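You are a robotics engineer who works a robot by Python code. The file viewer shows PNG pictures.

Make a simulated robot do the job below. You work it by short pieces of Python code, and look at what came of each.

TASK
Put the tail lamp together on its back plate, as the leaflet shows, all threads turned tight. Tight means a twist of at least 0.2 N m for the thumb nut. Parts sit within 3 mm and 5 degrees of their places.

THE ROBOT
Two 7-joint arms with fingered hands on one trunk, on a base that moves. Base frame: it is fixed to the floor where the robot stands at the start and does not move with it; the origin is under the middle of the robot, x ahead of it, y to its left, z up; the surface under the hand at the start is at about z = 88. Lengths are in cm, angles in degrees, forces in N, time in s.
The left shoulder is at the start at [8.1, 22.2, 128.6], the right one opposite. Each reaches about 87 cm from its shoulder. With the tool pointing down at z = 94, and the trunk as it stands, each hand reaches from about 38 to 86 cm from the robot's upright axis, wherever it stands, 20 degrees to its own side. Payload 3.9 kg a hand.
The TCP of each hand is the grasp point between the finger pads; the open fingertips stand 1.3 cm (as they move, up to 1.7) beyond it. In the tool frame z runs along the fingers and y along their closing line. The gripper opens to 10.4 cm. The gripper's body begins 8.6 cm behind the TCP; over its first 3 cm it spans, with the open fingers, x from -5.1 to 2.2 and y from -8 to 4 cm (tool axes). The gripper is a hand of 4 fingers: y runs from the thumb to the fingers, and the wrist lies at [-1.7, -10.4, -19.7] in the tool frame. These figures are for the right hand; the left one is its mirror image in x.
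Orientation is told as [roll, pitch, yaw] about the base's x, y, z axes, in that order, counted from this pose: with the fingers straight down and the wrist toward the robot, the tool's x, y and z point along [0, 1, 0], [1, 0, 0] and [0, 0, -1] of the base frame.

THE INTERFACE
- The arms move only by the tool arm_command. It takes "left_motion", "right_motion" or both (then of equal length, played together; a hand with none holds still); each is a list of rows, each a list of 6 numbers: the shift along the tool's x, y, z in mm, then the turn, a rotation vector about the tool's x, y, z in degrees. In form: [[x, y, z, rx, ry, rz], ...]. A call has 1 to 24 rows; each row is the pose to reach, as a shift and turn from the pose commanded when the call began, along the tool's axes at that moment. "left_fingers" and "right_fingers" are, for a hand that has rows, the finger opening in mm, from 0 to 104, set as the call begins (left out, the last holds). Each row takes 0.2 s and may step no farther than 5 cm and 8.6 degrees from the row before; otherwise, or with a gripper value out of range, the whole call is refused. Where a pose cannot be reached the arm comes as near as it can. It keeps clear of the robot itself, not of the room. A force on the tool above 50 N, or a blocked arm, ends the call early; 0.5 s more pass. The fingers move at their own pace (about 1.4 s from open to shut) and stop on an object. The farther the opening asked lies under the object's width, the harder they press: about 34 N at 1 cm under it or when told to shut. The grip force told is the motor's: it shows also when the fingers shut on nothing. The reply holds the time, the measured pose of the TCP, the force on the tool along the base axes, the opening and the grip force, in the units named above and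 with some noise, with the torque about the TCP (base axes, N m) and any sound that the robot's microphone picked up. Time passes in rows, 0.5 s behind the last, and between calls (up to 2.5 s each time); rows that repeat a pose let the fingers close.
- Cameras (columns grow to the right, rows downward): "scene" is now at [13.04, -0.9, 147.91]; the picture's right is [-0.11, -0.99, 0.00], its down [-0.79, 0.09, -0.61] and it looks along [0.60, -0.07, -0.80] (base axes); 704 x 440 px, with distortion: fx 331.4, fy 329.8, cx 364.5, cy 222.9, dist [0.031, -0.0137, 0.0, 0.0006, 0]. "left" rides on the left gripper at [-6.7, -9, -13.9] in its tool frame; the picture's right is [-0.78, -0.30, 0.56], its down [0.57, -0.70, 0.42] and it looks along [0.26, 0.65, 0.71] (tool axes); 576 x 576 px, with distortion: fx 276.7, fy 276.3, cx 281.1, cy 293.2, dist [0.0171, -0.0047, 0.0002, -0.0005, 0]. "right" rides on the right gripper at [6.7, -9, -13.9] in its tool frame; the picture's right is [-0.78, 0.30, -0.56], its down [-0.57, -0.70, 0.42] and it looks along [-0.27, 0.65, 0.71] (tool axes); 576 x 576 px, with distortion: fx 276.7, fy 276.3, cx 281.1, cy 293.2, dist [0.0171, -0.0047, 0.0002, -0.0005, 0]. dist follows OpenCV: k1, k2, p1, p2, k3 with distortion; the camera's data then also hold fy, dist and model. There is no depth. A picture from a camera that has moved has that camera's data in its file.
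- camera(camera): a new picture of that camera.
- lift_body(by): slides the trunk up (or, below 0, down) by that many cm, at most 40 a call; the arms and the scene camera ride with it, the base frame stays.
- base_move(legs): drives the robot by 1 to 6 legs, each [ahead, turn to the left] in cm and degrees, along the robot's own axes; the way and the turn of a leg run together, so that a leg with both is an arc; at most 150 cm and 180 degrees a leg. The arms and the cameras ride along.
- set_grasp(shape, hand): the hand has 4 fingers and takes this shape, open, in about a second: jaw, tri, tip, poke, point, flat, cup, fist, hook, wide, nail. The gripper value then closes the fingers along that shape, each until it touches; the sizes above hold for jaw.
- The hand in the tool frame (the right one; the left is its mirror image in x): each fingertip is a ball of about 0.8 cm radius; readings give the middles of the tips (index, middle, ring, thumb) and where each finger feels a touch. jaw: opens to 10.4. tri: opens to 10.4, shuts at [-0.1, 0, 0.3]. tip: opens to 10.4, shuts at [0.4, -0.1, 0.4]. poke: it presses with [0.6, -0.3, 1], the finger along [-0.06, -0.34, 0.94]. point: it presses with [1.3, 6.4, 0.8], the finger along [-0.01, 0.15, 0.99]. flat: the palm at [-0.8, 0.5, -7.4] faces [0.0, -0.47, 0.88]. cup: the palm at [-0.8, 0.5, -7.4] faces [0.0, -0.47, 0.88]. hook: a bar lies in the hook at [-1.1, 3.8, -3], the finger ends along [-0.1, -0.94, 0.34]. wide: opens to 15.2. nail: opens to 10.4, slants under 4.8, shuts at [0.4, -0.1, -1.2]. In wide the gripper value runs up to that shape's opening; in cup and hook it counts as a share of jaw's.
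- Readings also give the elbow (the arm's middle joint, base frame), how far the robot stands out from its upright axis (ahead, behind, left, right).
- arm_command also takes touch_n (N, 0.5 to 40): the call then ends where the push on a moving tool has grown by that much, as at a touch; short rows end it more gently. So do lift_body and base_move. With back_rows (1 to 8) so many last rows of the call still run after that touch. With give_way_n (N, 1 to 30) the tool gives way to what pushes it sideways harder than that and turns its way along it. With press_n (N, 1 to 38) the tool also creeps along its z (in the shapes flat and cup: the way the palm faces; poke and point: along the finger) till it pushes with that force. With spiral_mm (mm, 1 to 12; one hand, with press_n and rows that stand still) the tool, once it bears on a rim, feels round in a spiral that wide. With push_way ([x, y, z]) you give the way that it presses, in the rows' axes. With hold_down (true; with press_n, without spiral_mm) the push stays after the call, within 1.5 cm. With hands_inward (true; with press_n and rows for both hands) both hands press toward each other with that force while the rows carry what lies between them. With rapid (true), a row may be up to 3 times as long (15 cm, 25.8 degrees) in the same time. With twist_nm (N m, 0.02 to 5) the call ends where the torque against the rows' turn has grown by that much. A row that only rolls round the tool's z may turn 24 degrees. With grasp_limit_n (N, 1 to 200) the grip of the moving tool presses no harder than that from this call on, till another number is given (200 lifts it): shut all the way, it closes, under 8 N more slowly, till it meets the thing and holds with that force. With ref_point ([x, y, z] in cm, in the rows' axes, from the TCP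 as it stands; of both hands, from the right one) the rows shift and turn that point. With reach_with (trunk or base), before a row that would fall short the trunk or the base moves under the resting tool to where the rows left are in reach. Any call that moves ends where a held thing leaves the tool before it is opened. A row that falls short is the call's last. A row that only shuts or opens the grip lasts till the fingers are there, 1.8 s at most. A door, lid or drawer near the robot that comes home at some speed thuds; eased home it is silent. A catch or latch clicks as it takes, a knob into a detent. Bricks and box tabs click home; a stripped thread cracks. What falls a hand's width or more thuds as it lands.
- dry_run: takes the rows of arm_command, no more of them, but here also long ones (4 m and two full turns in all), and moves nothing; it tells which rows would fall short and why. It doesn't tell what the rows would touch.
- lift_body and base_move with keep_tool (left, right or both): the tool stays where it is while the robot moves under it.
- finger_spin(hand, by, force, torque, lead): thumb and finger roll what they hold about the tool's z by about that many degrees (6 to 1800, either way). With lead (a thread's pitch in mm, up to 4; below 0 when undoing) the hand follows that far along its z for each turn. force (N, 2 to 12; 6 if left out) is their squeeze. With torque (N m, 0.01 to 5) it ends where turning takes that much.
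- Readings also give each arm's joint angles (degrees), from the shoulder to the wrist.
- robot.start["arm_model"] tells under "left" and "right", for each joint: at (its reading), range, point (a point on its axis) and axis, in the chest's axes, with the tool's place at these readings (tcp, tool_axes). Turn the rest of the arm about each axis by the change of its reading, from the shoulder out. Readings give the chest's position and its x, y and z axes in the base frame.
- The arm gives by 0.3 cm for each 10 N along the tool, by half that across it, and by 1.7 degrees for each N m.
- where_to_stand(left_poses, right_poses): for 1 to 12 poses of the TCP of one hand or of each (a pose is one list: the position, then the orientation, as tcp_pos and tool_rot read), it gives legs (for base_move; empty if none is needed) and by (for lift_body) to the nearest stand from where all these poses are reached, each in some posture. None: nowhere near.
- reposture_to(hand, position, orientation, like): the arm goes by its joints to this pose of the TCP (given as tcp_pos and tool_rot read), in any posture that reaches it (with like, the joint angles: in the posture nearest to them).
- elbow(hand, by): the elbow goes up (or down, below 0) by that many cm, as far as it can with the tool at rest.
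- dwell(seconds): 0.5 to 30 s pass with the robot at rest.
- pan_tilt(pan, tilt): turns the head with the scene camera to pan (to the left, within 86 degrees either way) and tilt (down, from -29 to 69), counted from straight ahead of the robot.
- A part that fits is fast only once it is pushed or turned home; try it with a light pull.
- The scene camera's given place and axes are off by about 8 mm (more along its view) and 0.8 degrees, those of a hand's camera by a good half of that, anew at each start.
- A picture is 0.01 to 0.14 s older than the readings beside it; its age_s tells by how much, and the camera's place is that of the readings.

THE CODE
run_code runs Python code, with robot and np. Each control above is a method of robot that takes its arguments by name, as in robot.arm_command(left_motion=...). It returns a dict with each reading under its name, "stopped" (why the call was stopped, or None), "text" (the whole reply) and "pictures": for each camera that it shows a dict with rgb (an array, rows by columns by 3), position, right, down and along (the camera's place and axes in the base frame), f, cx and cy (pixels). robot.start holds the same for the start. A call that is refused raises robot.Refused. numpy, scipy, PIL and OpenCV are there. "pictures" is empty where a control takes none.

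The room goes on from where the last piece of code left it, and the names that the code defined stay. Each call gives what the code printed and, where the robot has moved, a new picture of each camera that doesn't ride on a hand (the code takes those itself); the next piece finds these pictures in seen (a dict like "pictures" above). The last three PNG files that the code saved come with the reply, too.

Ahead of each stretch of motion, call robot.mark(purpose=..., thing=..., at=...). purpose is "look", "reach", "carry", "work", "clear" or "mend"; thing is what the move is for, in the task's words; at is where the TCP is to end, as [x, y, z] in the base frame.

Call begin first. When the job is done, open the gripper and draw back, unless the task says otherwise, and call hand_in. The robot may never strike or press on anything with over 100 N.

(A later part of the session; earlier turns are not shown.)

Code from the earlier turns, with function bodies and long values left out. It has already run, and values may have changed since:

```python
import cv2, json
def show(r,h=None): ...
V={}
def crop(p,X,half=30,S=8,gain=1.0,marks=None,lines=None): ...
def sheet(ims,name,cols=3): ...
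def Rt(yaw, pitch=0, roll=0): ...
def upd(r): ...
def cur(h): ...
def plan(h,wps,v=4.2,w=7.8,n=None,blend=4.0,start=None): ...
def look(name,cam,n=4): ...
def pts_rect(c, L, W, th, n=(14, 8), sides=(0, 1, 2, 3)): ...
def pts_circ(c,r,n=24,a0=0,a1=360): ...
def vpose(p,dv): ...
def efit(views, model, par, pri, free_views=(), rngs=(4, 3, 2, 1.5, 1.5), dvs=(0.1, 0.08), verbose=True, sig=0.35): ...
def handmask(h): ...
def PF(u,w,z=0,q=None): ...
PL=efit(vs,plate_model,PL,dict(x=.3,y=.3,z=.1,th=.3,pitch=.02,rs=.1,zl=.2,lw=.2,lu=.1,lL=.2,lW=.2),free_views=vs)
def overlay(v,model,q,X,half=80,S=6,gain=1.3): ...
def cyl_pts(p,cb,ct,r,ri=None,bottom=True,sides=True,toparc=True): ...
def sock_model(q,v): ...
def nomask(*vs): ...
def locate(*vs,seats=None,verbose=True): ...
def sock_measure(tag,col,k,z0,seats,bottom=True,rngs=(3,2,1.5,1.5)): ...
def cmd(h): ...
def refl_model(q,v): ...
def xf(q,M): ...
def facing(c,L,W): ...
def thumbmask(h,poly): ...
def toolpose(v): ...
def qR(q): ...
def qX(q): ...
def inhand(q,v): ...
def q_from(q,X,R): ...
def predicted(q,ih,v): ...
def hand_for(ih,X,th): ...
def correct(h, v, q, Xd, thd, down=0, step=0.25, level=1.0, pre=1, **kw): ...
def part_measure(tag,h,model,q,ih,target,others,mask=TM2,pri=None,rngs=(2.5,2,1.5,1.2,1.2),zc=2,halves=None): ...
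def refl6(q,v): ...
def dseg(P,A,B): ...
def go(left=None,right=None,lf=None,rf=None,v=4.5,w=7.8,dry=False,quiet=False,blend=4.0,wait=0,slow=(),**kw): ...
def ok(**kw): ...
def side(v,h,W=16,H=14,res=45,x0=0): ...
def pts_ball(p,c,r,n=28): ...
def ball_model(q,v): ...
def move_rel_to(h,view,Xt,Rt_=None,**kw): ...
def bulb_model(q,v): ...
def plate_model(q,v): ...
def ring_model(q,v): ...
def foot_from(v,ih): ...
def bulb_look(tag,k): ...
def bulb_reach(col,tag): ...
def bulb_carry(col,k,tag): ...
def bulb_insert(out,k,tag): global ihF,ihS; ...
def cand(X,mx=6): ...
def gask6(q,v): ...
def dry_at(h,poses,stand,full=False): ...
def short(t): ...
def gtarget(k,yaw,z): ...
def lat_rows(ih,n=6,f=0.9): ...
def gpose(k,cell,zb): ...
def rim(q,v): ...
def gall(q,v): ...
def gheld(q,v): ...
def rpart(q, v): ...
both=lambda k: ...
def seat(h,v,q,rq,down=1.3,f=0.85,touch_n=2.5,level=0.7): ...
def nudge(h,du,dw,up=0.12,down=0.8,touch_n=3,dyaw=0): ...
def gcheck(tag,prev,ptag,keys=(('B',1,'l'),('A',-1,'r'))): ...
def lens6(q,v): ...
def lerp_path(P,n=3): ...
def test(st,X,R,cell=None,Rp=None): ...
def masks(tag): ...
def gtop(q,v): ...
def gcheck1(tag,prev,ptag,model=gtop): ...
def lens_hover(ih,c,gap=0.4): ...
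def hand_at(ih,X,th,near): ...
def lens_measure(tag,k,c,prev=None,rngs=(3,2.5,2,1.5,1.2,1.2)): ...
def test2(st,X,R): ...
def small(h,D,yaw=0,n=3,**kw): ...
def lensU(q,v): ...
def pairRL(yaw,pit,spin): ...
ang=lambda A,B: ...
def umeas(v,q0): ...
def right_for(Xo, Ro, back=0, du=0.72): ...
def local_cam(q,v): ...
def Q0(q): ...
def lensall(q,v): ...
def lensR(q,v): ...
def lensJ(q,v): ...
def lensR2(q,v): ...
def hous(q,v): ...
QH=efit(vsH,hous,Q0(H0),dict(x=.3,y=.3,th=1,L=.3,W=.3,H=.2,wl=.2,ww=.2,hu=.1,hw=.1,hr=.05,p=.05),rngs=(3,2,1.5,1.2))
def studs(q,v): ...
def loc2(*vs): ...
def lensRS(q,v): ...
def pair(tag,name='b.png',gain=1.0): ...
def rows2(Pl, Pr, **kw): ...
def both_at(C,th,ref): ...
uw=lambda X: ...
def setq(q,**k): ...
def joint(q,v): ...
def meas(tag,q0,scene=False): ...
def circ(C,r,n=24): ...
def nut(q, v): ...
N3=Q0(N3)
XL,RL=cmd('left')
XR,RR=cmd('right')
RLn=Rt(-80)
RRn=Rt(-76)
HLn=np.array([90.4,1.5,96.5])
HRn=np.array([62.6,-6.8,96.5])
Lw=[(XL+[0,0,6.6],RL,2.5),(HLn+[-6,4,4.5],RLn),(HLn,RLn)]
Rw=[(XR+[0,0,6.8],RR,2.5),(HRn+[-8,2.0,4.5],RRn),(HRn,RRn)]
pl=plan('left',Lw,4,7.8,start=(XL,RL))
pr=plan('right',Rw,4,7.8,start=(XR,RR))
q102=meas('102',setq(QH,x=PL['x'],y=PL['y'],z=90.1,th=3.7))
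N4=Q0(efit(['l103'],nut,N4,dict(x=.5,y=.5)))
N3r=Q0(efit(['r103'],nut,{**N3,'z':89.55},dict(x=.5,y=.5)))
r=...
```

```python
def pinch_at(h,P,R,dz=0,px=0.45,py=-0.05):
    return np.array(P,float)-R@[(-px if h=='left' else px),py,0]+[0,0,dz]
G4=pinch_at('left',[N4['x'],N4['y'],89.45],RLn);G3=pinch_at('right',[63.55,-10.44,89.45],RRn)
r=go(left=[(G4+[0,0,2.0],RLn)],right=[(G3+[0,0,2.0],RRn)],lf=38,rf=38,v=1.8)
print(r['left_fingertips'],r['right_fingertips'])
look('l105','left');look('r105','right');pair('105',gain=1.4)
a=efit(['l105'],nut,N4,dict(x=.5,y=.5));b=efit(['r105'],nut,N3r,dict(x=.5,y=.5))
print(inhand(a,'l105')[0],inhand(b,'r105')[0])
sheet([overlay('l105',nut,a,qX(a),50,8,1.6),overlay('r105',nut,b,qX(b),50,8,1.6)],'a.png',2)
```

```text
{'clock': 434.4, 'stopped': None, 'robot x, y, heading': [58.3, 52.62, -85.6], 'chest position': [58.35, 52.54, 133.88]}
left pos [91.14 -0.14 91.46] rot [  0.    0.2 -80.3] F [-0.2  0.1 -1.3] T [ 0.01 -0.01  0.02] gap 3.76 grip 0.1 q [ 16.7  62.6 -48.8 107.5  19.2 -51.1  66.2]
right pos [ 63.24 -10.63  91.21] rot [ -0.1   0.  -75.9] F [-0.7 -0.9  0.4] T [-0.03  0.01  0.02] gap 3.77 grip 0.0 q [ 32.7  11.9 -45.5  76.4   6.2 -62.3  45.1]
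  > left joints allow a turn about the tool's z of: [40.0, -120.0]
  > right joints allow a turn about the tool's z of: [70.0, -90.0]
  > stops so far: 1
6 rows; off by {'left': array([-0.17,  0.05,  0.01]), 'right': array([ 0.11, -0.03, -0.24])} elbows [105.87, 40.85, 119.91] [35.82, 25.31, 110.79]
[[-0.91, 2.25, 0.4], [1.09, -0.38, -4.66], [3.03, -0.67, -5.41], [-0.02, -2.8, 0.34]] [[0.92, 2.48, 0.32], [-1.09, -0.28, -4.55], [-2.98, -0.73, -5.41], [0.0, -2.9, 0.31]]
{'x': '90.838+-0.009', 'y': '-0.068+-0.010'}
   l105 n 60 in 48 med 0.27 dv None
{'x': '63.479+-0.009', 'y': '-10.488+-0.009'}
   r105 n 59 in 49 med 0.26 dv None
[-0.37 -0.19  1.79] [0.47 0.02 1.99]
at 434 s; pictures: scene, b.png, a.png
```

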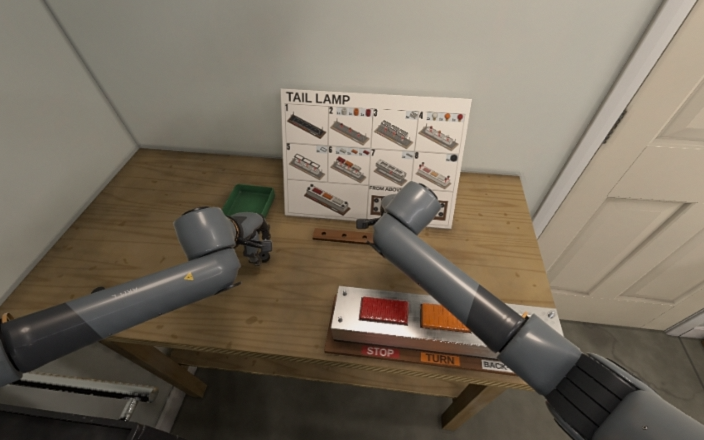

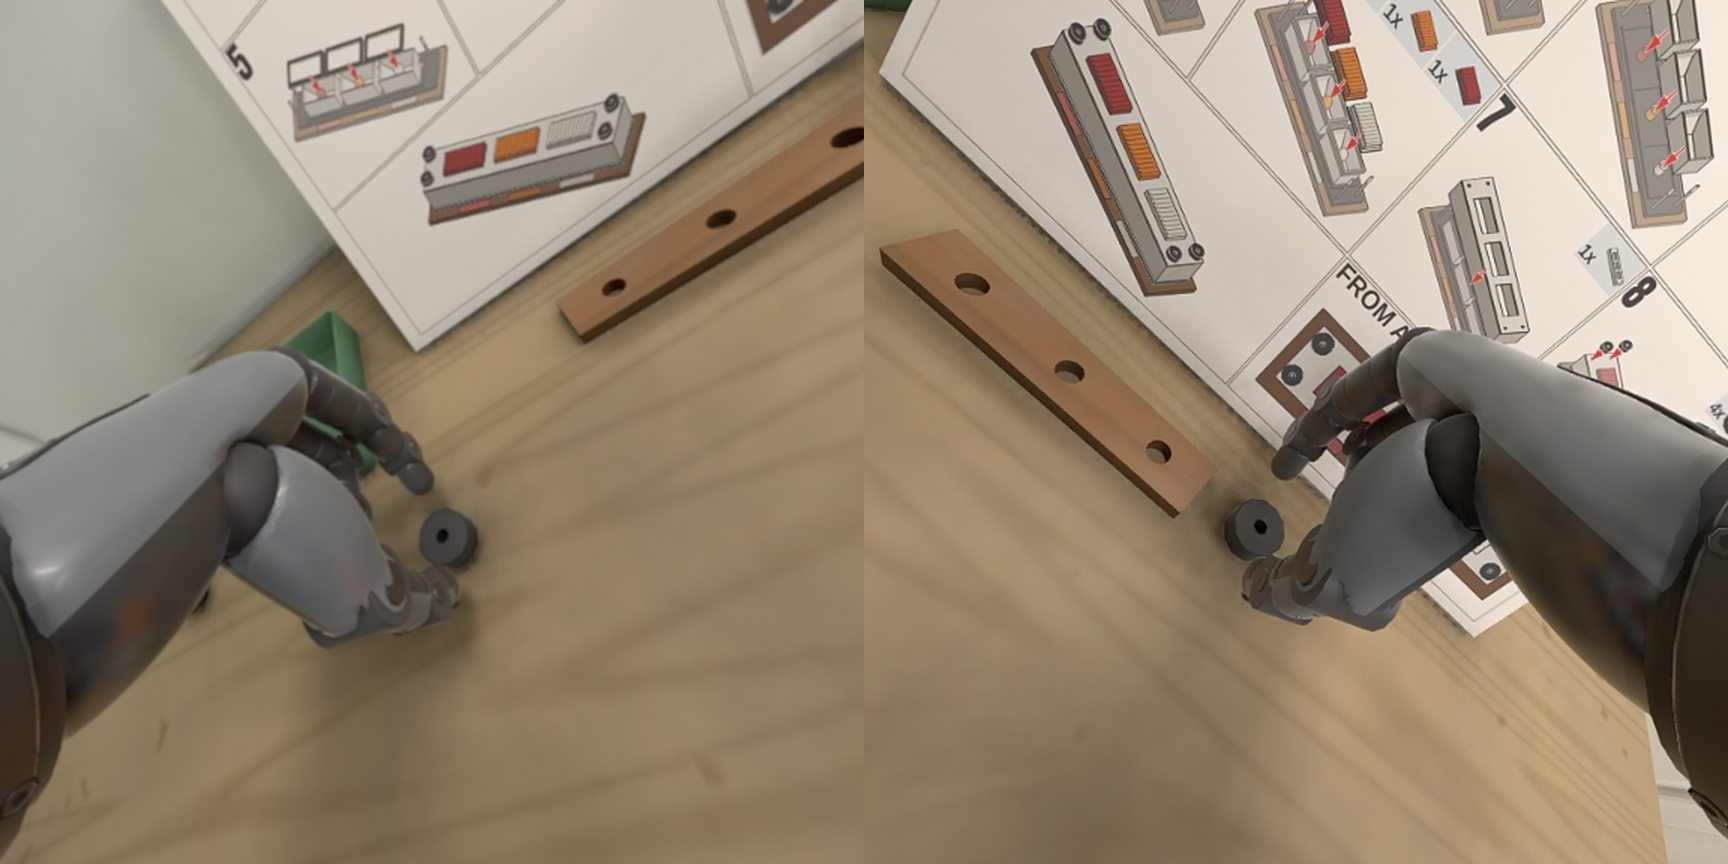

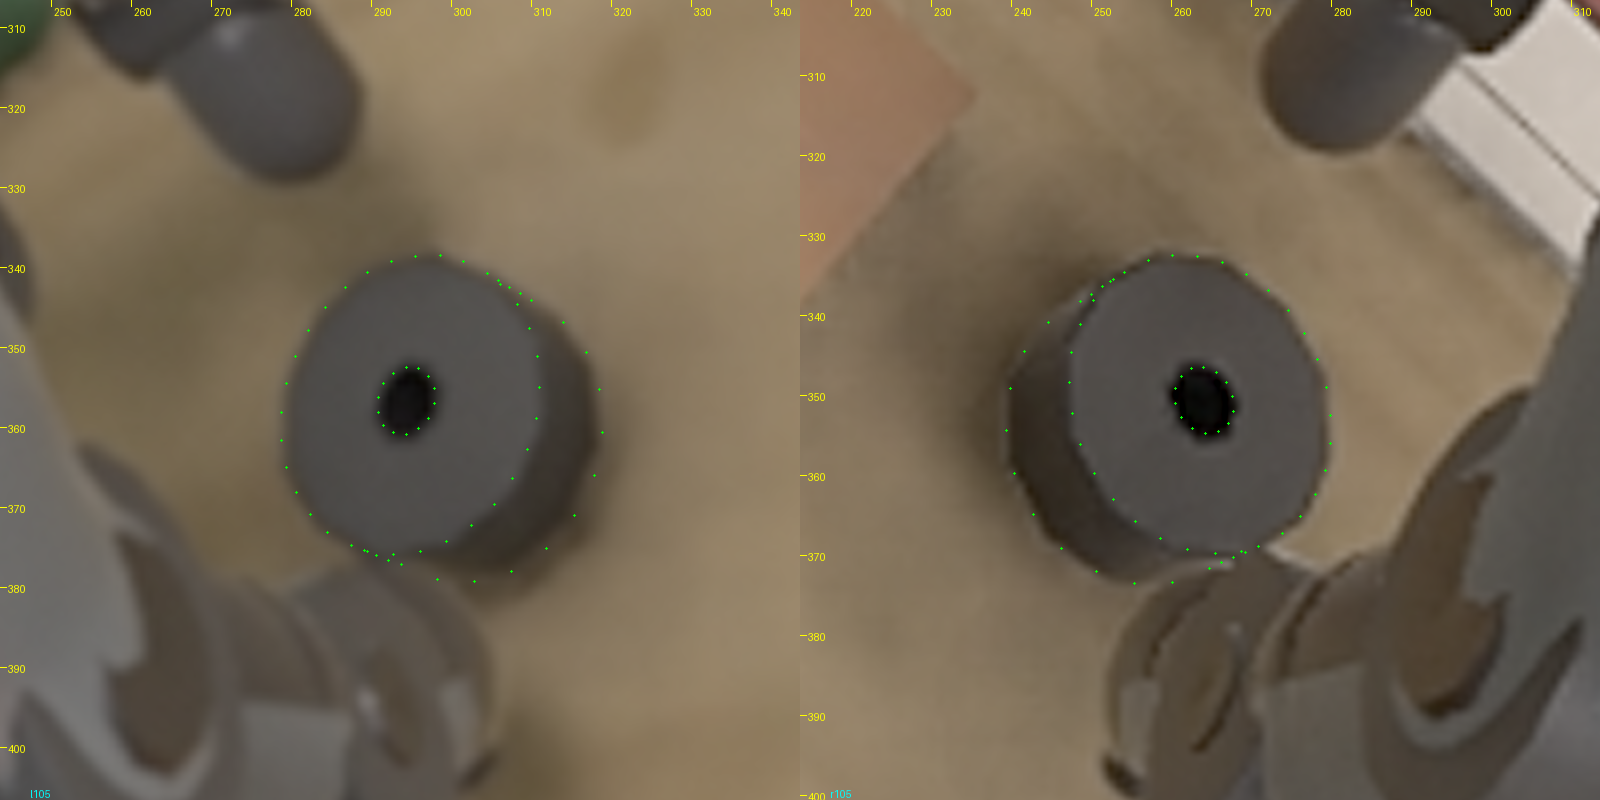

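```python
def trows(D,fr=(.4,.75,.95,1)):
    return [[10*D[0]*min(1,s*1.6),10*D[1]*min(1,s*1.6),10*D[2]*s,0,0,0] for s in fr]
r=upd(robot.arm_command(left_motion=trows([0.06,0.01,1.95]),right_motion=trows([0.03,0.2,2.0]),touch_n=4));show(r)
if not r['stopped']:
    r=upd(robot.arm_command(left_motion=[[0]*6],right_motion=[[0]*6],left_fingers=0,right_fingers=0,grasp_limit_n=8));show(r);print(r['left_fingertips'],r['right_fingertips'])
look('l106','left');look('r106','right')
a=efit(['l106'],nut,N4,dict(x=.5,y=.5));b=efit(['r106'],nut,N3r,dict(x=.5,y=.5))
print(inhand(a,'l106')[0],inhand(b,'r106')[0])
sheet([overlay('l106',nut,a,qX(a),50,8,1.6),overlay('r106',nut,b,qX(b),50,8,1.6)],'a.png',2)
```

```text
{'clock': 435.9, 'stopped': None, 'robot x, y, heading': [58.3, 52.62, -85.6], 'chest position': [58.36, 52.57, 133.8]}
left pos [91.21 -0.15 89.5 ] rot [  0.    0.2 -80.2] F [-0.5 -0.4  0.2] T [0.02 0.01 0.01] gap 3.85 grip 0.1 q [ 16.6  61.1 -50.3 104.7  17.3 -49.1  67. ]
right pos [ 63.15 -10.89  89.4 ] rot [ -0.1   0.  -75.9] F [ 0.  -0.4 -0.3] T [0.03 0.02 0.  ] gap 3.69 grip 0.0 q [ 33.2  11.9 -47.4  72.9   6.3 -59.1  46.8]
  > left joints allow a turn about the tool's z of: [40.0, -170.0]
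  > right joints allow a turn about the tool's z of: [70.0, -80.0]
  > stops so far: 1
{'clock': 437.4, 'stopped': None, 'robot x, y, heading': [58.3, 52.62, -85.6], 'chest position': [58.36, 52.56, 133.8]}
left pos [91.22 -0.15 89.5 ] rot [  0.    0.2 -80.2] F [-0.4 -0.5 -0.8] T [0.03 0.01 0.  ] gap 2.25 grip 7.5 q [ 16.6  61.1 -50.3 104.7  17.2 -49.1  67. ]
right pos [ 63.16 -10.9   89.36] rot [ -0.1   0.  -75.9] F [-0.2  0.2 -0.7] T [0.02 0.   0.  ] gap 2.06 grip 7.6 q [ 33.2  11.9 -47.4  72.9   6.3 -59.   46.8]
  > left_mean force: [0.15, -0.12, 0.0]
  > left_touch: [[-0.52, 1.34, 0.47], -, -, [-0.22, -1.39, 0.28]]
  > right_mean force: [-0.12, 0.04, 0.09]
  > right_touch: [[0.7, 1.16, 0.42], -, -, [-0.1, -1.35, 0.32]]
  > left joints allow a turn about the tool's z of: [40.0, -170.0]
  > right joints allow a turn about the tool's z of: [70.0, -80.0]
  > stops so far: 1
[[-0.83, 1.75, 0.45], [1.08, -0.31, -5.02], [3.01, -0.67, -5.78], [0.08, -1.87, 0.25]] [[0.84, 1.76, 0.31], [-1.07, -0.3, -5.09], [-2.99, -0.69, -5.95], [-0.11, -1.98, 0.23]]
{'x': '90.974+-0.010', 'y': '-0.170+-0.012'}
   l106 n 45 in 33 med 0.33 dv None
{'x': '63.438+-0.012', 'y': '-10.662+-0.011'}
   r106 n 49 in 35 med 0.37 dv None
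[-0.39 -0.17 -0.07] [ 0.41  0.15 -0.01]
at 437 s; pictures: scene, a.png
```

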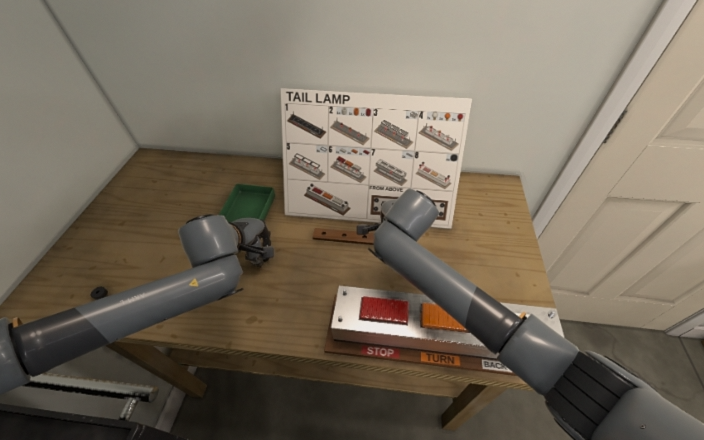

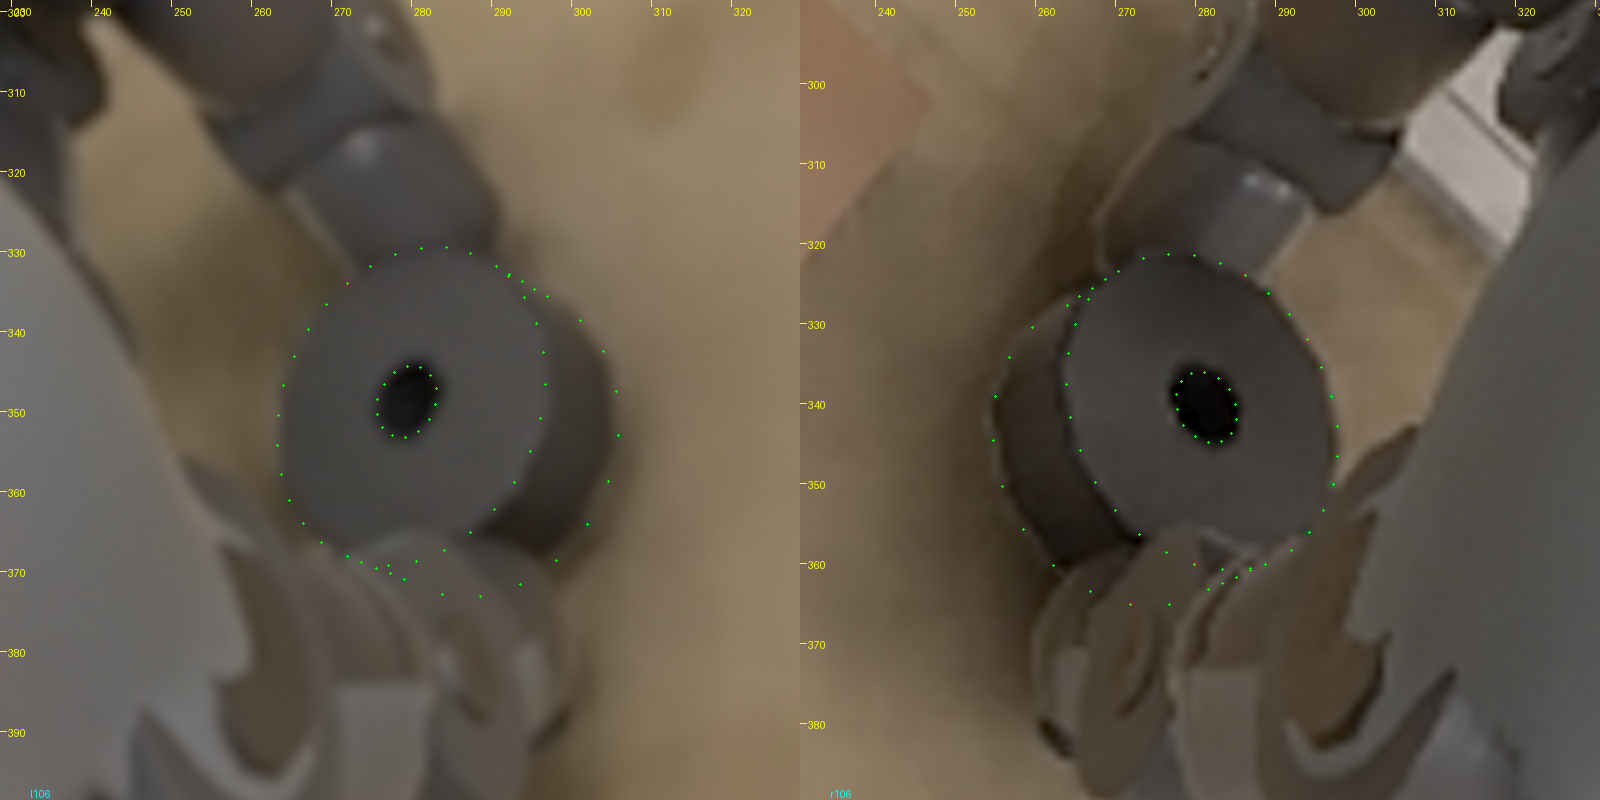

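```python
IH={'left':inhand(a,'l106'),'right':inhand(b,'r106')}
ST={(a_,b_):PF(a_*18.62,b_*2.61,6.8) for a_ in (1,-1) for b_ in (1,-1)}
def nut_over(h,S,gap,R): return S+[0,0,gap+1.6]-R@IH[h][0]
XL,RL=cmd('left');XR,RR=cmd('right')
RLs=Rt(-84);RRs=Rt(-82)
TL=nut_over('left',ST[1,-1],2.0,RLs);TR=nut_over('right',ST[-1,-1],2.0,RRs);print(TL,TR)
Lw=[(XL+[0,0,4],RL,3),(np.array([80,4.5,101.2]),RLs,5),(TL+[0,0,.9],RLs,1.0),(TL,RLs)];Rw=[(XR+[0,0,4],RR,3),(np.array([50,-6,101.2]),RRs,6),(TR+[0,0,.9],RRs,1.0),(TR,RRs)]
pl=plan('left',Lw,3.6,7.8,start=(XL,RL));pr=plan('right',Rw,3.6,7.8,start=(XR,RR))
for p_ in (pl,pr): print(np.array([np.r_[uw(a[0]),uw(a[0]+a[1]@[0,-6,-3])] for a in p_]).round(1))
if ok(left=Lw,right=Rw,v=3.6):
    robot.mark(purpose='carry',thing='thumb nut',at=(TL-[0,0,2]).round(1).tolist())
    r=go(left=Lw,right=Rw,v=3.6);print(r['left_fingertips'],r['right_fingertips'])
    look('l107','left');look('r107','right');pair('107',gain=1.2)
```

```text
[ 69.94   9.11 100.29] [ 31.95   6.92 100.35]
[[ 39.8 -13.5  90.9  39.1  -7.5  93.9]
 [ 39.  -13.   93.6  38.3  -7.1  96.6]
 [ 36.5 -11.8  95.8  35.9  -5.8  98.8]
 [ 33.7 -10.5  97.7  33.3  -4.5 100.7]
 [ 31.   -9.1  99.5  30.6  -3.1 102.5]
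 [ 27.9  -7.6 100.7  27.7  -1.6 103.7]
 [ 24.8  -5.9 101.2  24.6   0.1 104.2]
 [ 21.7  -4.2 101.2  21.4   1.8 104.2]
 [ 19.6  -3.1 101.2  19.3   2.9 104.2]
 [ 19.   -2.8 100.3  18.8   3.2 103.3]]
[[ 11.  -22.2  90.8   9.9 -16.3  93.8]
 [ 10.2 -21.8  93.4   9.2 -15.9  96.4]
 [  7.7 -20.7  95.4   6.8 -14.8  98.4]
 [  4.9 -19.5  97.1   4.2 -13.6 100.1]
 [  2.2 -18.3  98.7   1.5 -12.3 101.7]
 [ -0.6 -16.8 100.1  -1.2 -10.9 103.1]
 [ -3.5 -15.1 100.9  -3.9  -9.1 103.9]
 [ -6.2 -13.  101.2  -6.6  -7.  104.2]
 [ -8.9 -10.8 101.2  -9.3  -4.9 104.2]
 [-11.5  -8.7 101.2 -12.   -2.7 104.2]
 [-14.2  -6.5 101.2 -14.6  -0.5 104.2]
 [-16.8  -4.3 101.2 -17.3   1.7 104.2]
 [-18.6  -2.9 101.2 -19.1   3.1 104.2]
 [-19.   -2.5 100.4 -19.5   3.5 103.4]]
14 rows: every row is in reach
left fingertips at the last pose, as now bent (base frame): [[69.3, 7.4, 99.9], [71.0, 9.5, 105.3], [72.9, 10.1, 106.1], [69.8, 11.0, 100.0]]
right fingertips at the last pose, as now bent (base frame): [[33.0, 5.4, 99.9], [30.8, 7.1, 105.4], [28.9, 7.2, 106.2], [31.6, 8.8, 100.0]]
{'clock': 440.7, 'stopped': None, 'robot x, y, heading': [58.3, 52.62, -85.6], 'chest position': [58.36, 52.54, 133.82]}
left pos [ 70.02   9.15 100.27] rot [ -0.1   0.2 -83.8] F [ 0.2  0.  -0.5] T [ 0.03 -0.03  0.01] gap 2.23 grip 7.7 q [ 24.5  48.  -62.3 133.1   6.6 -87.9  78.8]
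right pos [ 31.9    6.86 100.26] rot [ -0.1  -0.1 -81.9] F [ 0.4  0.  -0.3] T [-0.06  0.   -0.02] gap 1.88 grip 7.9 q [-20.8  48.7  -7.6 136.8  24.  -66.1  31.3]
  > left_touch: [[-0.61, 1.28, 0.39], -, -, [-0.31, -1.27, 0.37]]
  > right_touch: [[0.87, 1.28, 0.45], -, -, [0.16, -1.3, 0.28]]
  > left joints allow a turn about the tool's z of: [270.0, -30.0]
  > right joints allow a turn about the tool's z of: [100.0, -230.0]
  > stops so far: 1
14 rows; off by {'left': array([ 0.08,  0.04, -0.02]), 'right': array([-0.05, -0.06, -0.09])} elbows [101.01, 36.15, 115.61] [14.96, 48.93, 114.97]
[[-0.83, 1.75, 0.45], [1.09, -0.25, -5.76], [3.06, -0.41, -6.41], [0.04, -1.95, 0.27]] [[0.84, 1.76, 0.31], [-1.09, -0.18, -5.68], [-2.98, -0.54, -6.38], [0.1, -1.93, 0.28]]
at 441 s; pictures: scene, b.png
```

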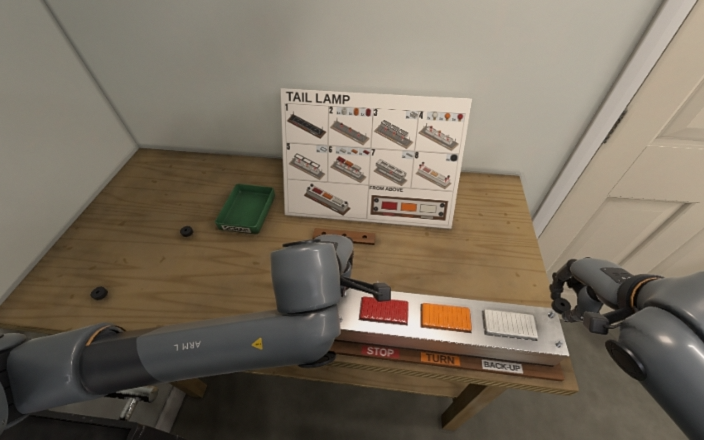

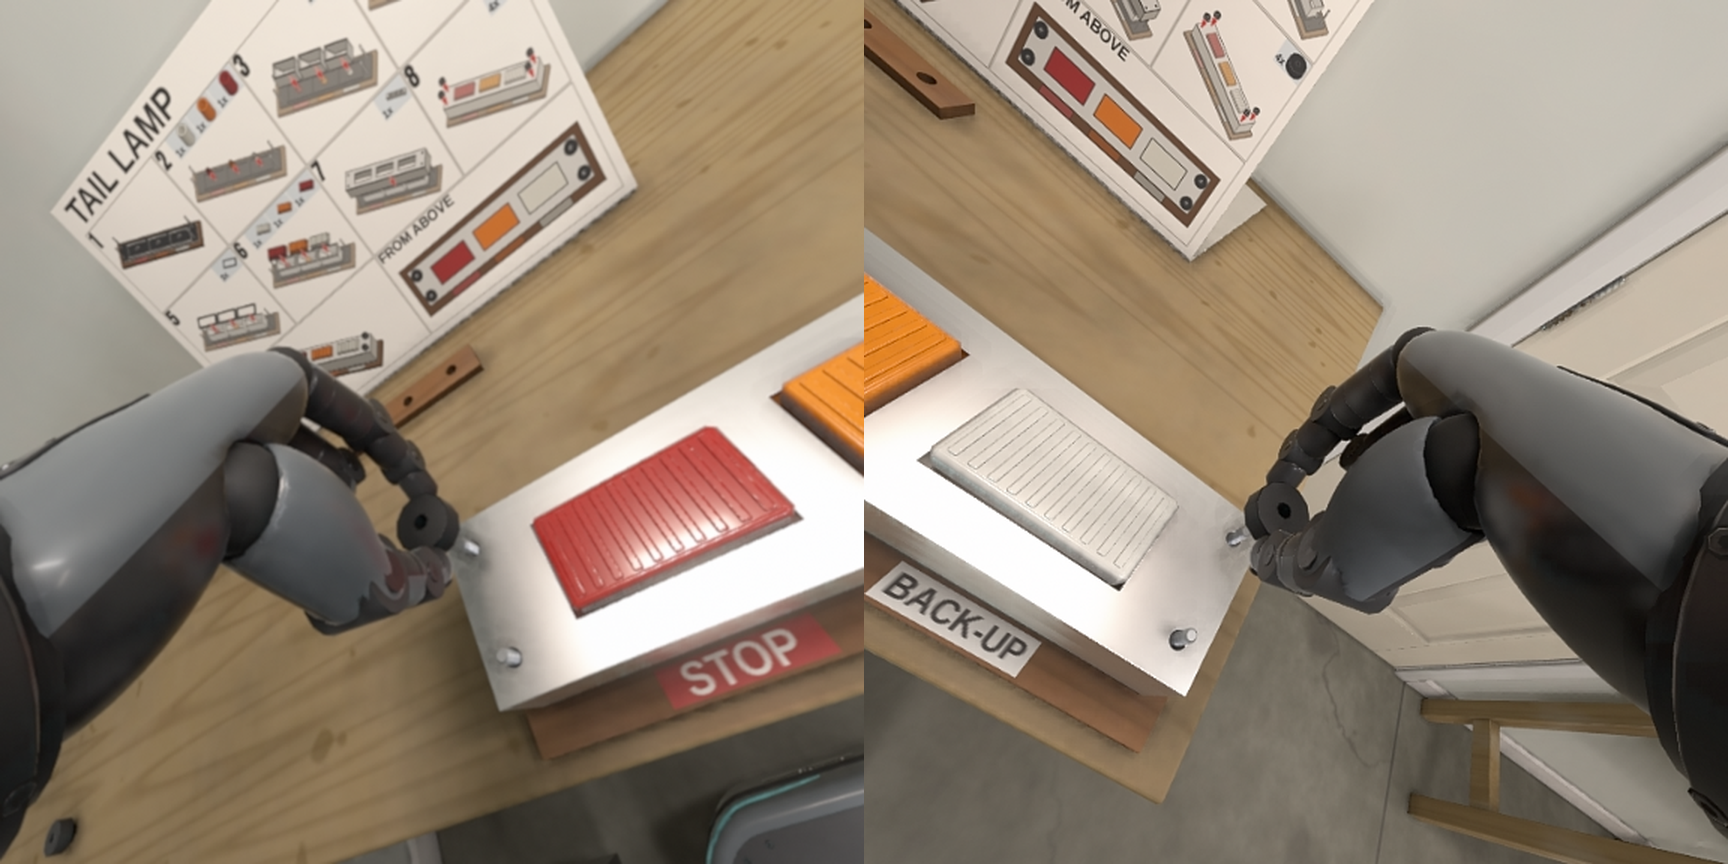

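```python
QF=setq(QH,x=50.835,y=10.645,z=90.12,th=3.73,holes=0)
def lampm(q,v):
    M=plate_model(PL,v)+xf(q,[(*pts_rect([0,0,q['H']],q['L'],q['W'],0,(60,14)),0,8)])
    return M
TM5=[(0,290),(170,225),(235,230),(265,275),(292,325),(275,335),(262,350),(280,362),(302,365),(304,400),(210,430),(150,380),(60,480),(0,576)]
for v in ('l107','r107'):
    V[v]['mask']=thumbmask(V[v]['cam'],TM5);V[v]['seats']=[]
    efit([v],lampm,QF,{},free_views=[v])
ims=[]
for v,s in (('l107',1),('r107',-1)):
    for b_ in (-1,1): ims.append(crop(V[v],ST[s,b_],20,11,1.0,marks=np.vstack([circ(ST[s,b_],.23,13),circ(ST[s,b_]-[0,0,1.23],.34,13)])))
sheet(ims,'a.png',4)
def nutfit(v,ih=None,pri=dict(x=.3,y=.3,z=.1,rx=3,ry=3),q0=None):
    h=V[v]['cam'];m=V[v].get('mask');V[v]['mask']=NM[h]
    q=Q0(predicted(N4,ih or IH[h],v)) if q0 is None else q0
    q['pol']=0;q=efit([v],nut,q,pri,rngs=(3,2,1.5,1.2));V[v]['mask']=m;return q
NM={}
m=np.zeros((576,576),np.uint8);cv2.fillPoly(m,[np.array([(240,350),(262,362),(272,365),(278,362),(288,363),(302,368),(310,420),(240,420)])],1);cv2.fillPoly(m,[np.array([(268,325),(276,335),(292,335),(294,320)])],1);NM['left']=m.astype(bool)
m=np.zeros((576,576),np.uint8);cv2.fillPoly(m,[np.array([(320,340),(297,348),(289,355),(278,352),(268,355),(258,361),(250,420),(320,420)])],1);NM['right']=m.astype(bool)
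ims=[];QN={}
for v,s in (('l107',1),('r107',-1)):
    q=QN[v]=nutfit(v);B=qX(q)+qR(q)@[0,0,-1.6];print('bottom-stud',(B-ST[s,-1]).round(3),'in hand',inhand(q,v)[0].round(3),'tool',toolpose(v)[0])
    ims.append(overlay(v,nut,q,qX(q),40,11,1.6))
sheet(ims,'b.png',2)
```

```text
{}
   l107 n 86 in 82 med 0.17 dv [-0.08  0.07 -0.23 -0.05 -0.03 -0.12]
{}
   r107 n 106 in 99 med 0.13 dv [ 0.05 -0.17 -0.08  0.05 -0.04 -0.09]
{'x': '69.545+-0.046', 'y': '9.273+-0.050', 'z': '100.469+-0.084', 'rx': '-0.318+-1.217', 'ry': '0.578+-0.938'}
   l107 n 40 in 33 med 0.25 dv [-0.08  0.07 -0.23 -0.05 -0.03 -0.12]
bottom-stud [-0.01  0.02  2.1 ] in hand [-0.44 -0.12 -0.06] tool [ 70.     9.2  100.41]
{'x': '32.474+-0.025', 'y': '7.006+-0.055', 'z': '100.523+-0.075', 'rx': '-1.557+-1.001', 'ry': '-1.785+-1.062'}
   r107 n 46 in 35 med 0.33 dv [ 0.05 -0.17 -0.08  0.05 -0.04 -0.09]
bottom-stud [0.14 0.13 2.16] in hand [ 0.52  0.09 -0.03] tool [ 31.95   7.02 100.5 ]
at 441 s; pictures: a.png, b.png
```

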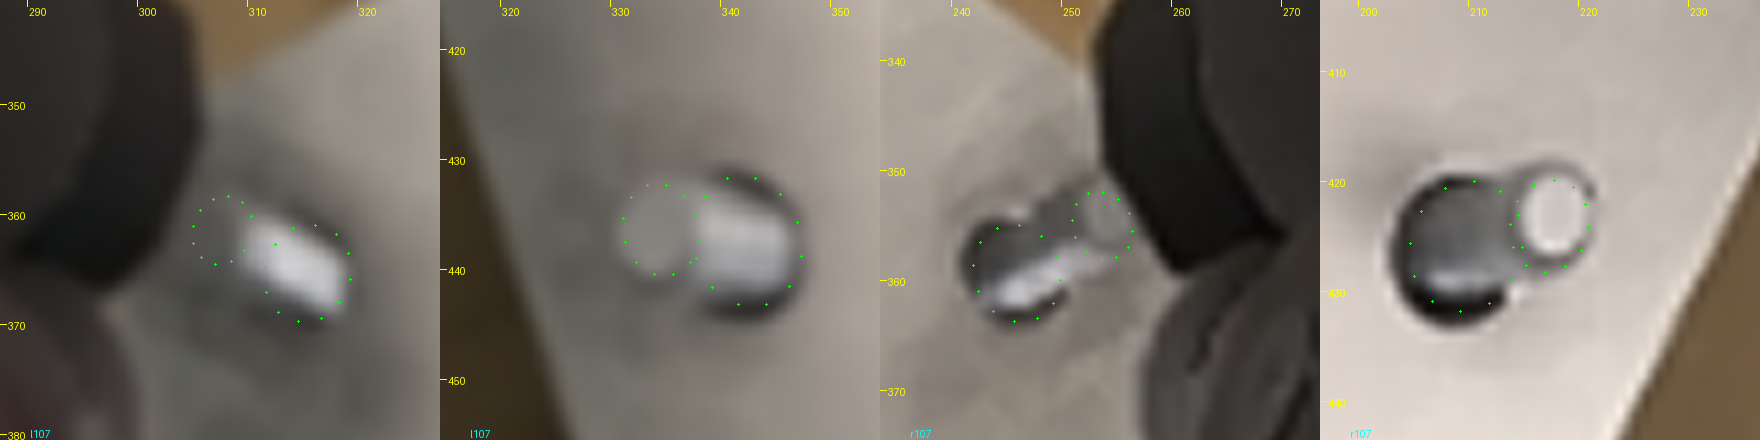

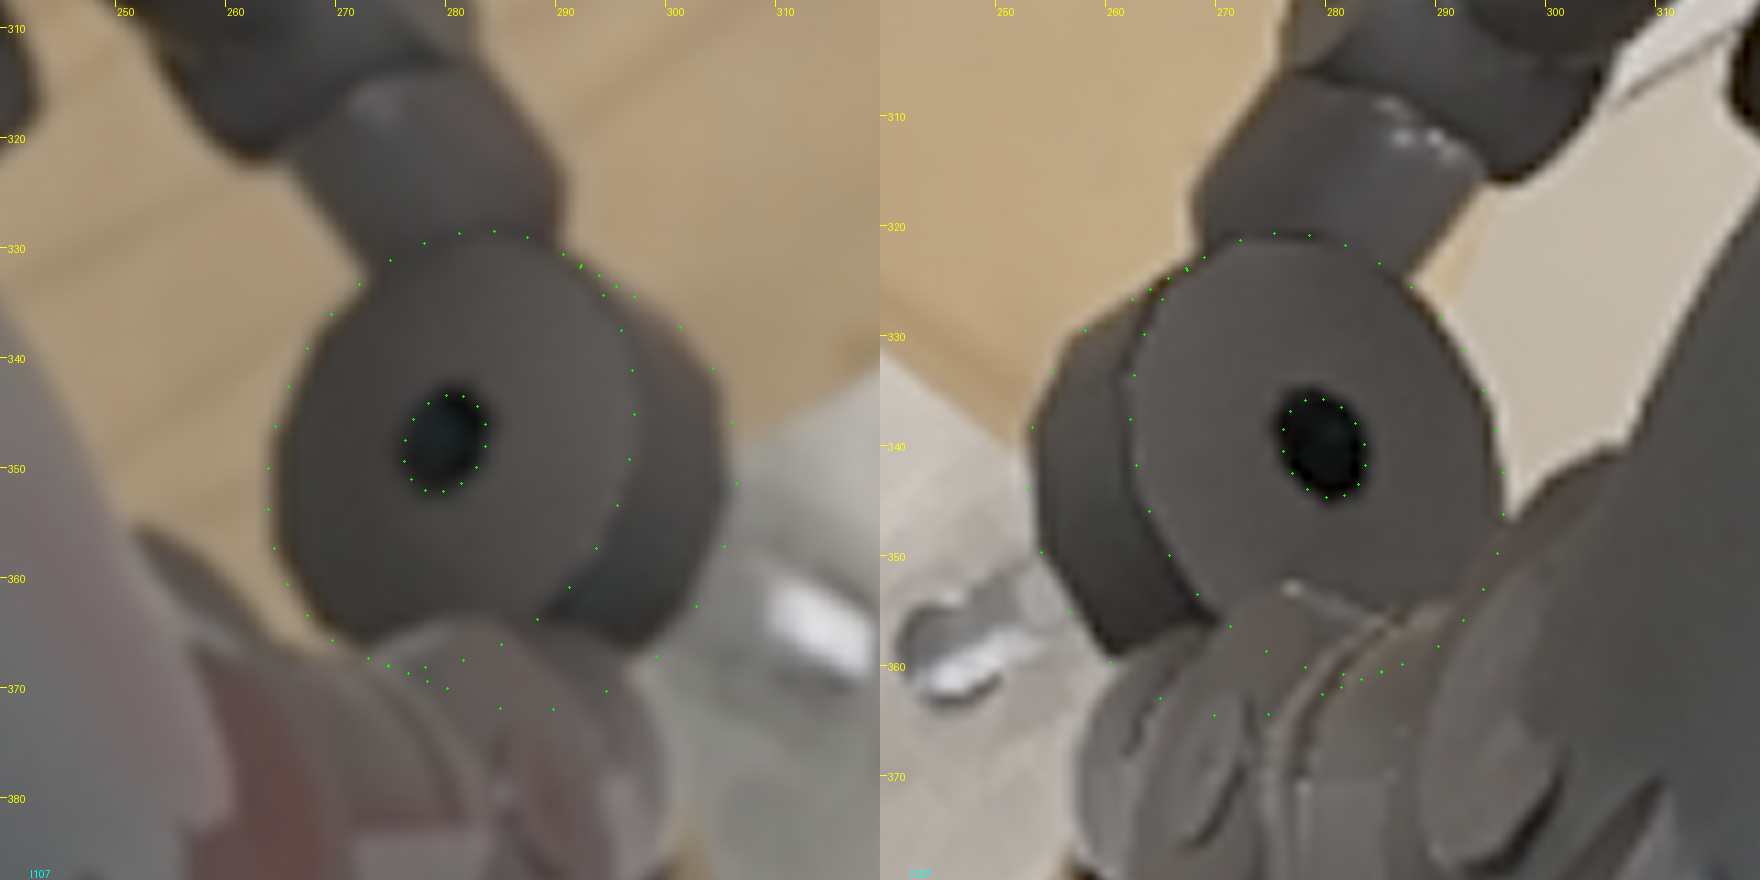

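```python
dl=np.array([0.01,-0.02,0]);dr=np.array([-0.11,-0.12,0])
zs=[0.3,0.8,1.3,1.65,1.85,2.0,2.12,2.24,2.36,2.48,2.6,2.72]
r=rows2([dl*min(1,(i+1)/2)+[0,0,-z] for i,z in enumerate(zs)],[dr*min(1,(i+1)/2)+[0,0,-z-.04] for i,z in enumerate(zs)],touch_n=2)
def chk(v,S,show_=True):
    h=V[v]['cam'];V[v]['mask']=thumbmask(h,TM5);V[v]['seats']=[]
    efit([v],lampm,QF,{},free_views=[v])
    q=QN[v]=nutfit(v);B=qX(q)+qR(q)@[0,0,-1.6];print(v,'bottom-stud',(B-S).round(3),'top-stud',(qX(q)-S).round(3),'in hand',inhand(q,v)[0].round(3),'tool',toolpose(v)[0])
    return overlay(v,nut,q,qX(q),45,10,1.6)
IH={h:inhand(QN[h[0]+'107'],h[0]+'107') for h in IH}
look('l108','left');look('r108','right')
sheet([chk('l108',ST[1,-1]),chk('r108',ST[-1,-1])],'b.png',2)
```

```text
{'clock': 443.0, 'stopped': "stopped in row 9 (left hand): the force on the tool changed by as much as was asked; the commanded pose now lies on the row's line, as far along as the tool got", 'robot x, y, heading': [58.3, 52.62, -85.6], 'chest position': [58.34, 52.58, 133.81]}
left pos [69.96  9.09 98.28] rot [ -0.1   0.2 -83.8] F [-0.7 -0.3  0.6] T [-0.03  0.    0.01] gap 2.25 grip 8.1 q [ 23.3  47.5 -63.7 130.3   4.3 -85.2  79.3]
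right pos [31.9   6.88 98.23] rot [ -0.1  -0.1 -81.9] F [-0.3  0.1 -1. ] T [0.   0.04 0.01] gap 2.07 grip 7.8 q [-21.1  47.6  -9.5 134.1  21.9 -63.4  30.8]
  > left_touch: [[-0.6, 1.3, 0.42], -, -, [-0.3, -1.36, 0.32]]
  > right_touch: [[0.81, 1.2, 0.43], -, -, [0.17, -1.23, 0.28]]
  > left joints allow a turn about the tool's z of: [270.0, -40.0]
  > right joints allow a turn about the tool's z of: [100.0, -230.0]
  > stops so far: 1
  > stopped in row 9 (left hand): the force on the tool changed by as much as was asked; the commanded pose now lies on the row's line, as far along as the tool got
{}
   l108 n 82 in 74 med 0.15 dv [-0.11 -0.04 -0.   -0.   -0.06 -0.12]
{'x': '69.496+-0.044', 'y': '9.193+-0.049', 'z': '98.390+-0.081', 'rx': '0.147+-1.188', 'ry': '-0.597+-0.977'}
   l108 n 40 in 29 med 0.21 dv [-0.11 -0.04 -0.   -0.   -0.06 -0.12]
l108 bottom-stud [-0.03 -0.04  0.02] top-stud [-0.05 -0.05  1.62] in hand [-0.45 -0.12 -0.04] tool [69.96  9.13 98.35]
{}
   r108 n 99 in 91 med 0.13 dv [-0.04 -0.11 -0.09  0.04 -0.06 -0.13]
{'x': '32.339+-0.025', 'y': '6.871+-0.058', 'z': '98.469+-0.078', 'rx': '-1.340+-1.073', 'ry': '-1.558+-0.982'}
   r108 n 46 in 33 med 0.32 dv [-0.04 -0.11 -0.09  0.04 -0.06 -0.13]
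r108 bottom-stud [0.  0.  0.1] top-stud [-0.04  0.04  1.7 ] in hand [ 0.53  0.14 -0.03] tool [31.8   6.93 98.44]
at 443 s; pictures: scene, b.png
```

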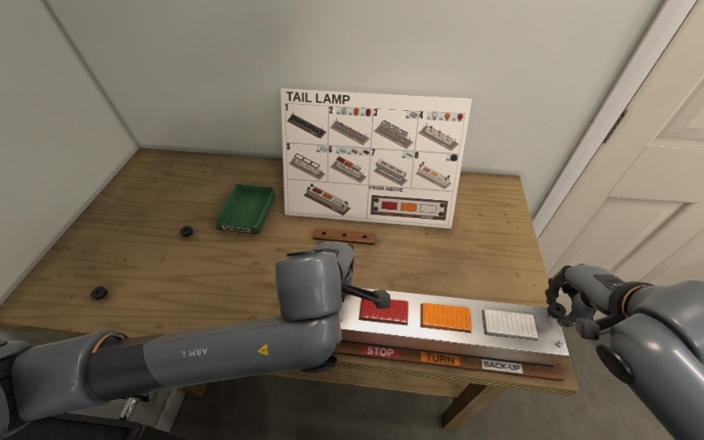

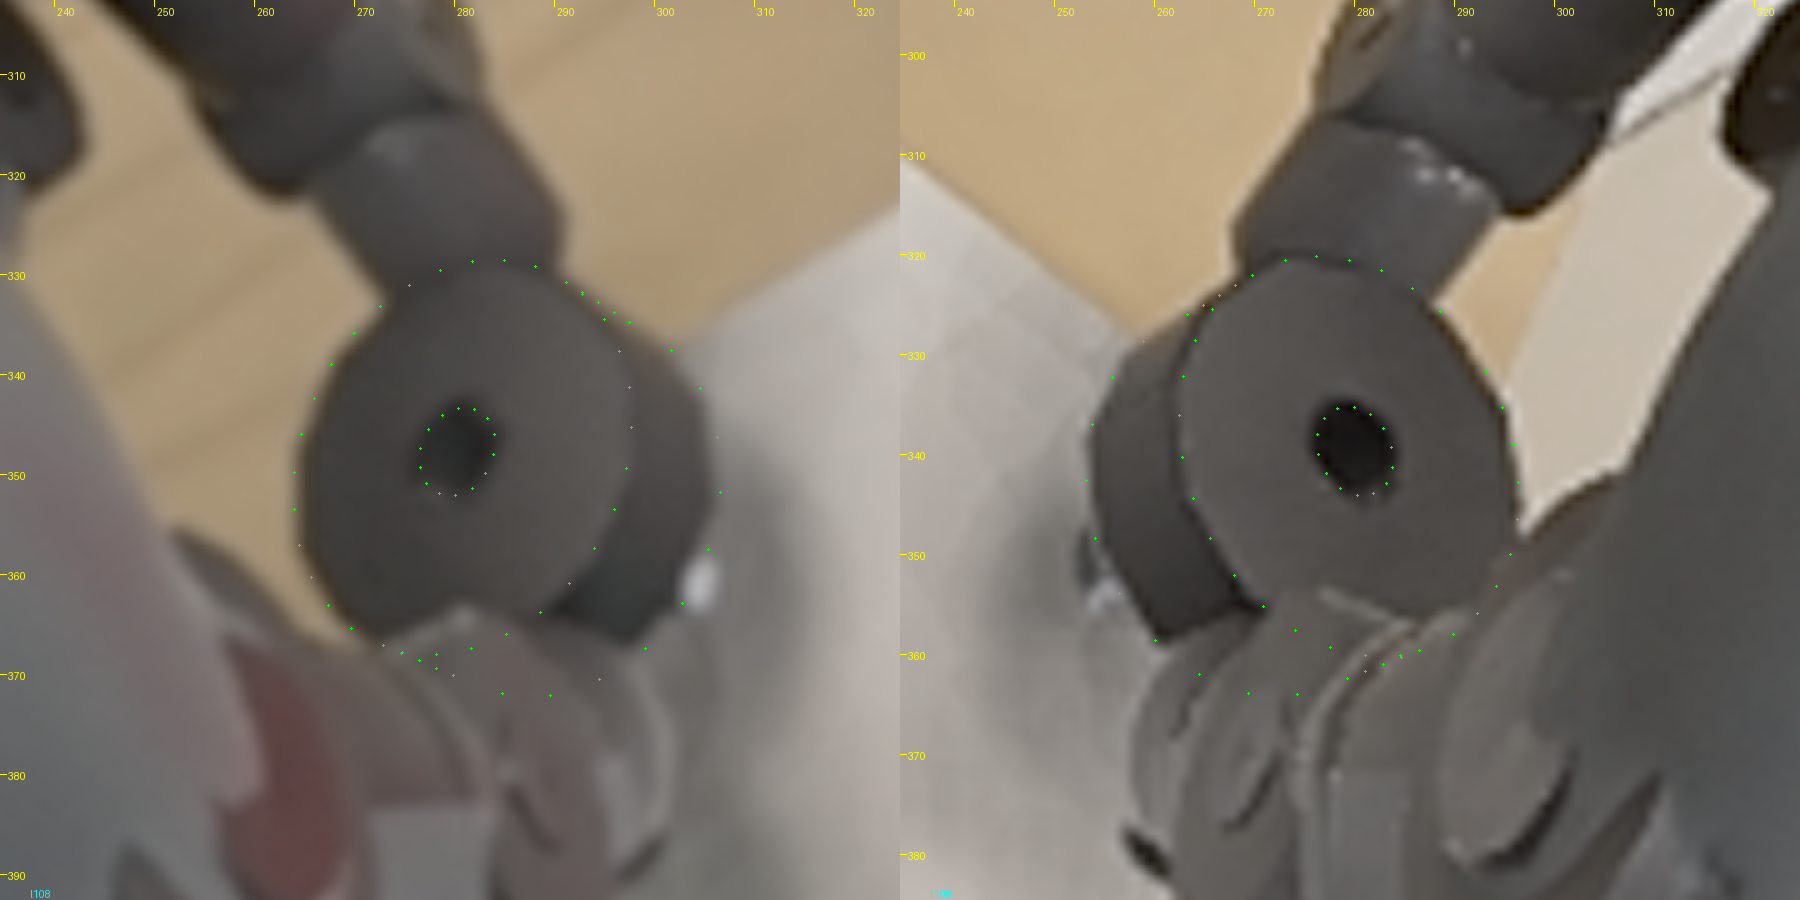

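```python
robot.mark(purpose='work',thing='thumb nut',at=(cur('left')[0]-[0,0,1.2]).round(1).tolist())
r=upd(robot.arm_command(left_motion=[[0]*6]*5,right_motion=[[0]*6]*5,press_n=3));show(r);print(r['left_fingertips'],r['right_fingertips'])
look('l109','left');look('r109','right')
sheet([chk('l109',ST[1,-1]),chk('r109',ST[-1,-1])],'b.png',2)
```

```text
{'clock': 444.4, 'stopped': None, 'robot x, y, heading': [58.3, 52.62, -85.6], 'chest position': [58.35, 52.58, 133.81]}
left pos [70.03  9.06 97.65] rot [ -0.1   0.2 -83.8] F [ 0.2  0.8 -0.5] T [ 0.    0.01 -0.03] gap 2.2 grip 8.4 q [ 22.9  47.4 -64.1 129.6   3.7 -84.4  79.4]
right pos [31.95  6.75 97.75] rot [ -0.1  -0.1 -81.9] F [ 0.   0.4 -0.1] T [-0.01  0.    0.  ] gap 1.94 grip 7.7 q [-21.   47.3 -10.  133.5  21.4 -62.8  30.7]
  > left_mean force: [0.22, 0.55, -0.06]
  > left_touch: [[-0.6, 1.2, 0.48], -, -, [-0.25, -1.41, 0.34]]
  > right_mean force: [0.5, -0.52, 0.4]
  > right_touch: [[0.72, 1.2, 0.42], -, -, [0.08, -1.25, 0.34]]
  > left joints allow a turn about the tool's z of: [270.0, -40.0]
  > right joints allow a turn about the tool's z of: [100.0, -230.0]
  > stops so far: 1
[[-0.83, 1.75, 0.45], [1.09, -0.25, -5.76], [3.06, -0.41, -6.41], [0.04, -1.95, 0.27]] [[0.84, 1.76, 0.31], [-1.09, -0.18, -5.68], [-2.98, -0.54, -6.38], [0.02, -1.89, 0.23]]
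{}
   l109 n 83 in 73 med 0.13 dv [-0.13 -0.03 -0.1  -0.02 -0.06 -0.11]
{'x': '69.570+-0.047', 'y': '9.256+-0.052', 'z': '97.802+-0.085', 'rx': '-0.836+-1.263', 'ry': '0.506+-1.084'}
   l109 n 39 in 27 med 0.28 dv [-0.13 -0.03 -0.1  -0.02 -0.06 -0.11]
l109 bottom-stud [ 0.01 -0.01 -0.56] top-stud [0.03 0.02 1.03] in hand [-0.41 -0.17 -0.04] tool [69.99  9.13 97.76]
{}
   r109 n 98 in 90 med 0.16 dv [ 0.04 -0.06 -0.16  0.02 -0.05 -0.12]
{'x': '32.303+-0.025', 'y': '6.783+-0.056', 'z': '97.995+-0.076', 'rx': '-0.653+-1.027', 'ry': '-3.731+-0.927'}
   r109 n 45 in 37 med 0.29 dv [ 0.04 -0.06 -0.16  0.02 -0.05 -0.12]
r109 bottom-stud [ 0.03 -0.07 -0.37] top-stud [-0.08 -0.05  1.23] in hand [0.46 0.17 0.  ] tool [31.83  6.89 98.  ]
at 444 s; pictures: scene, b.png
```

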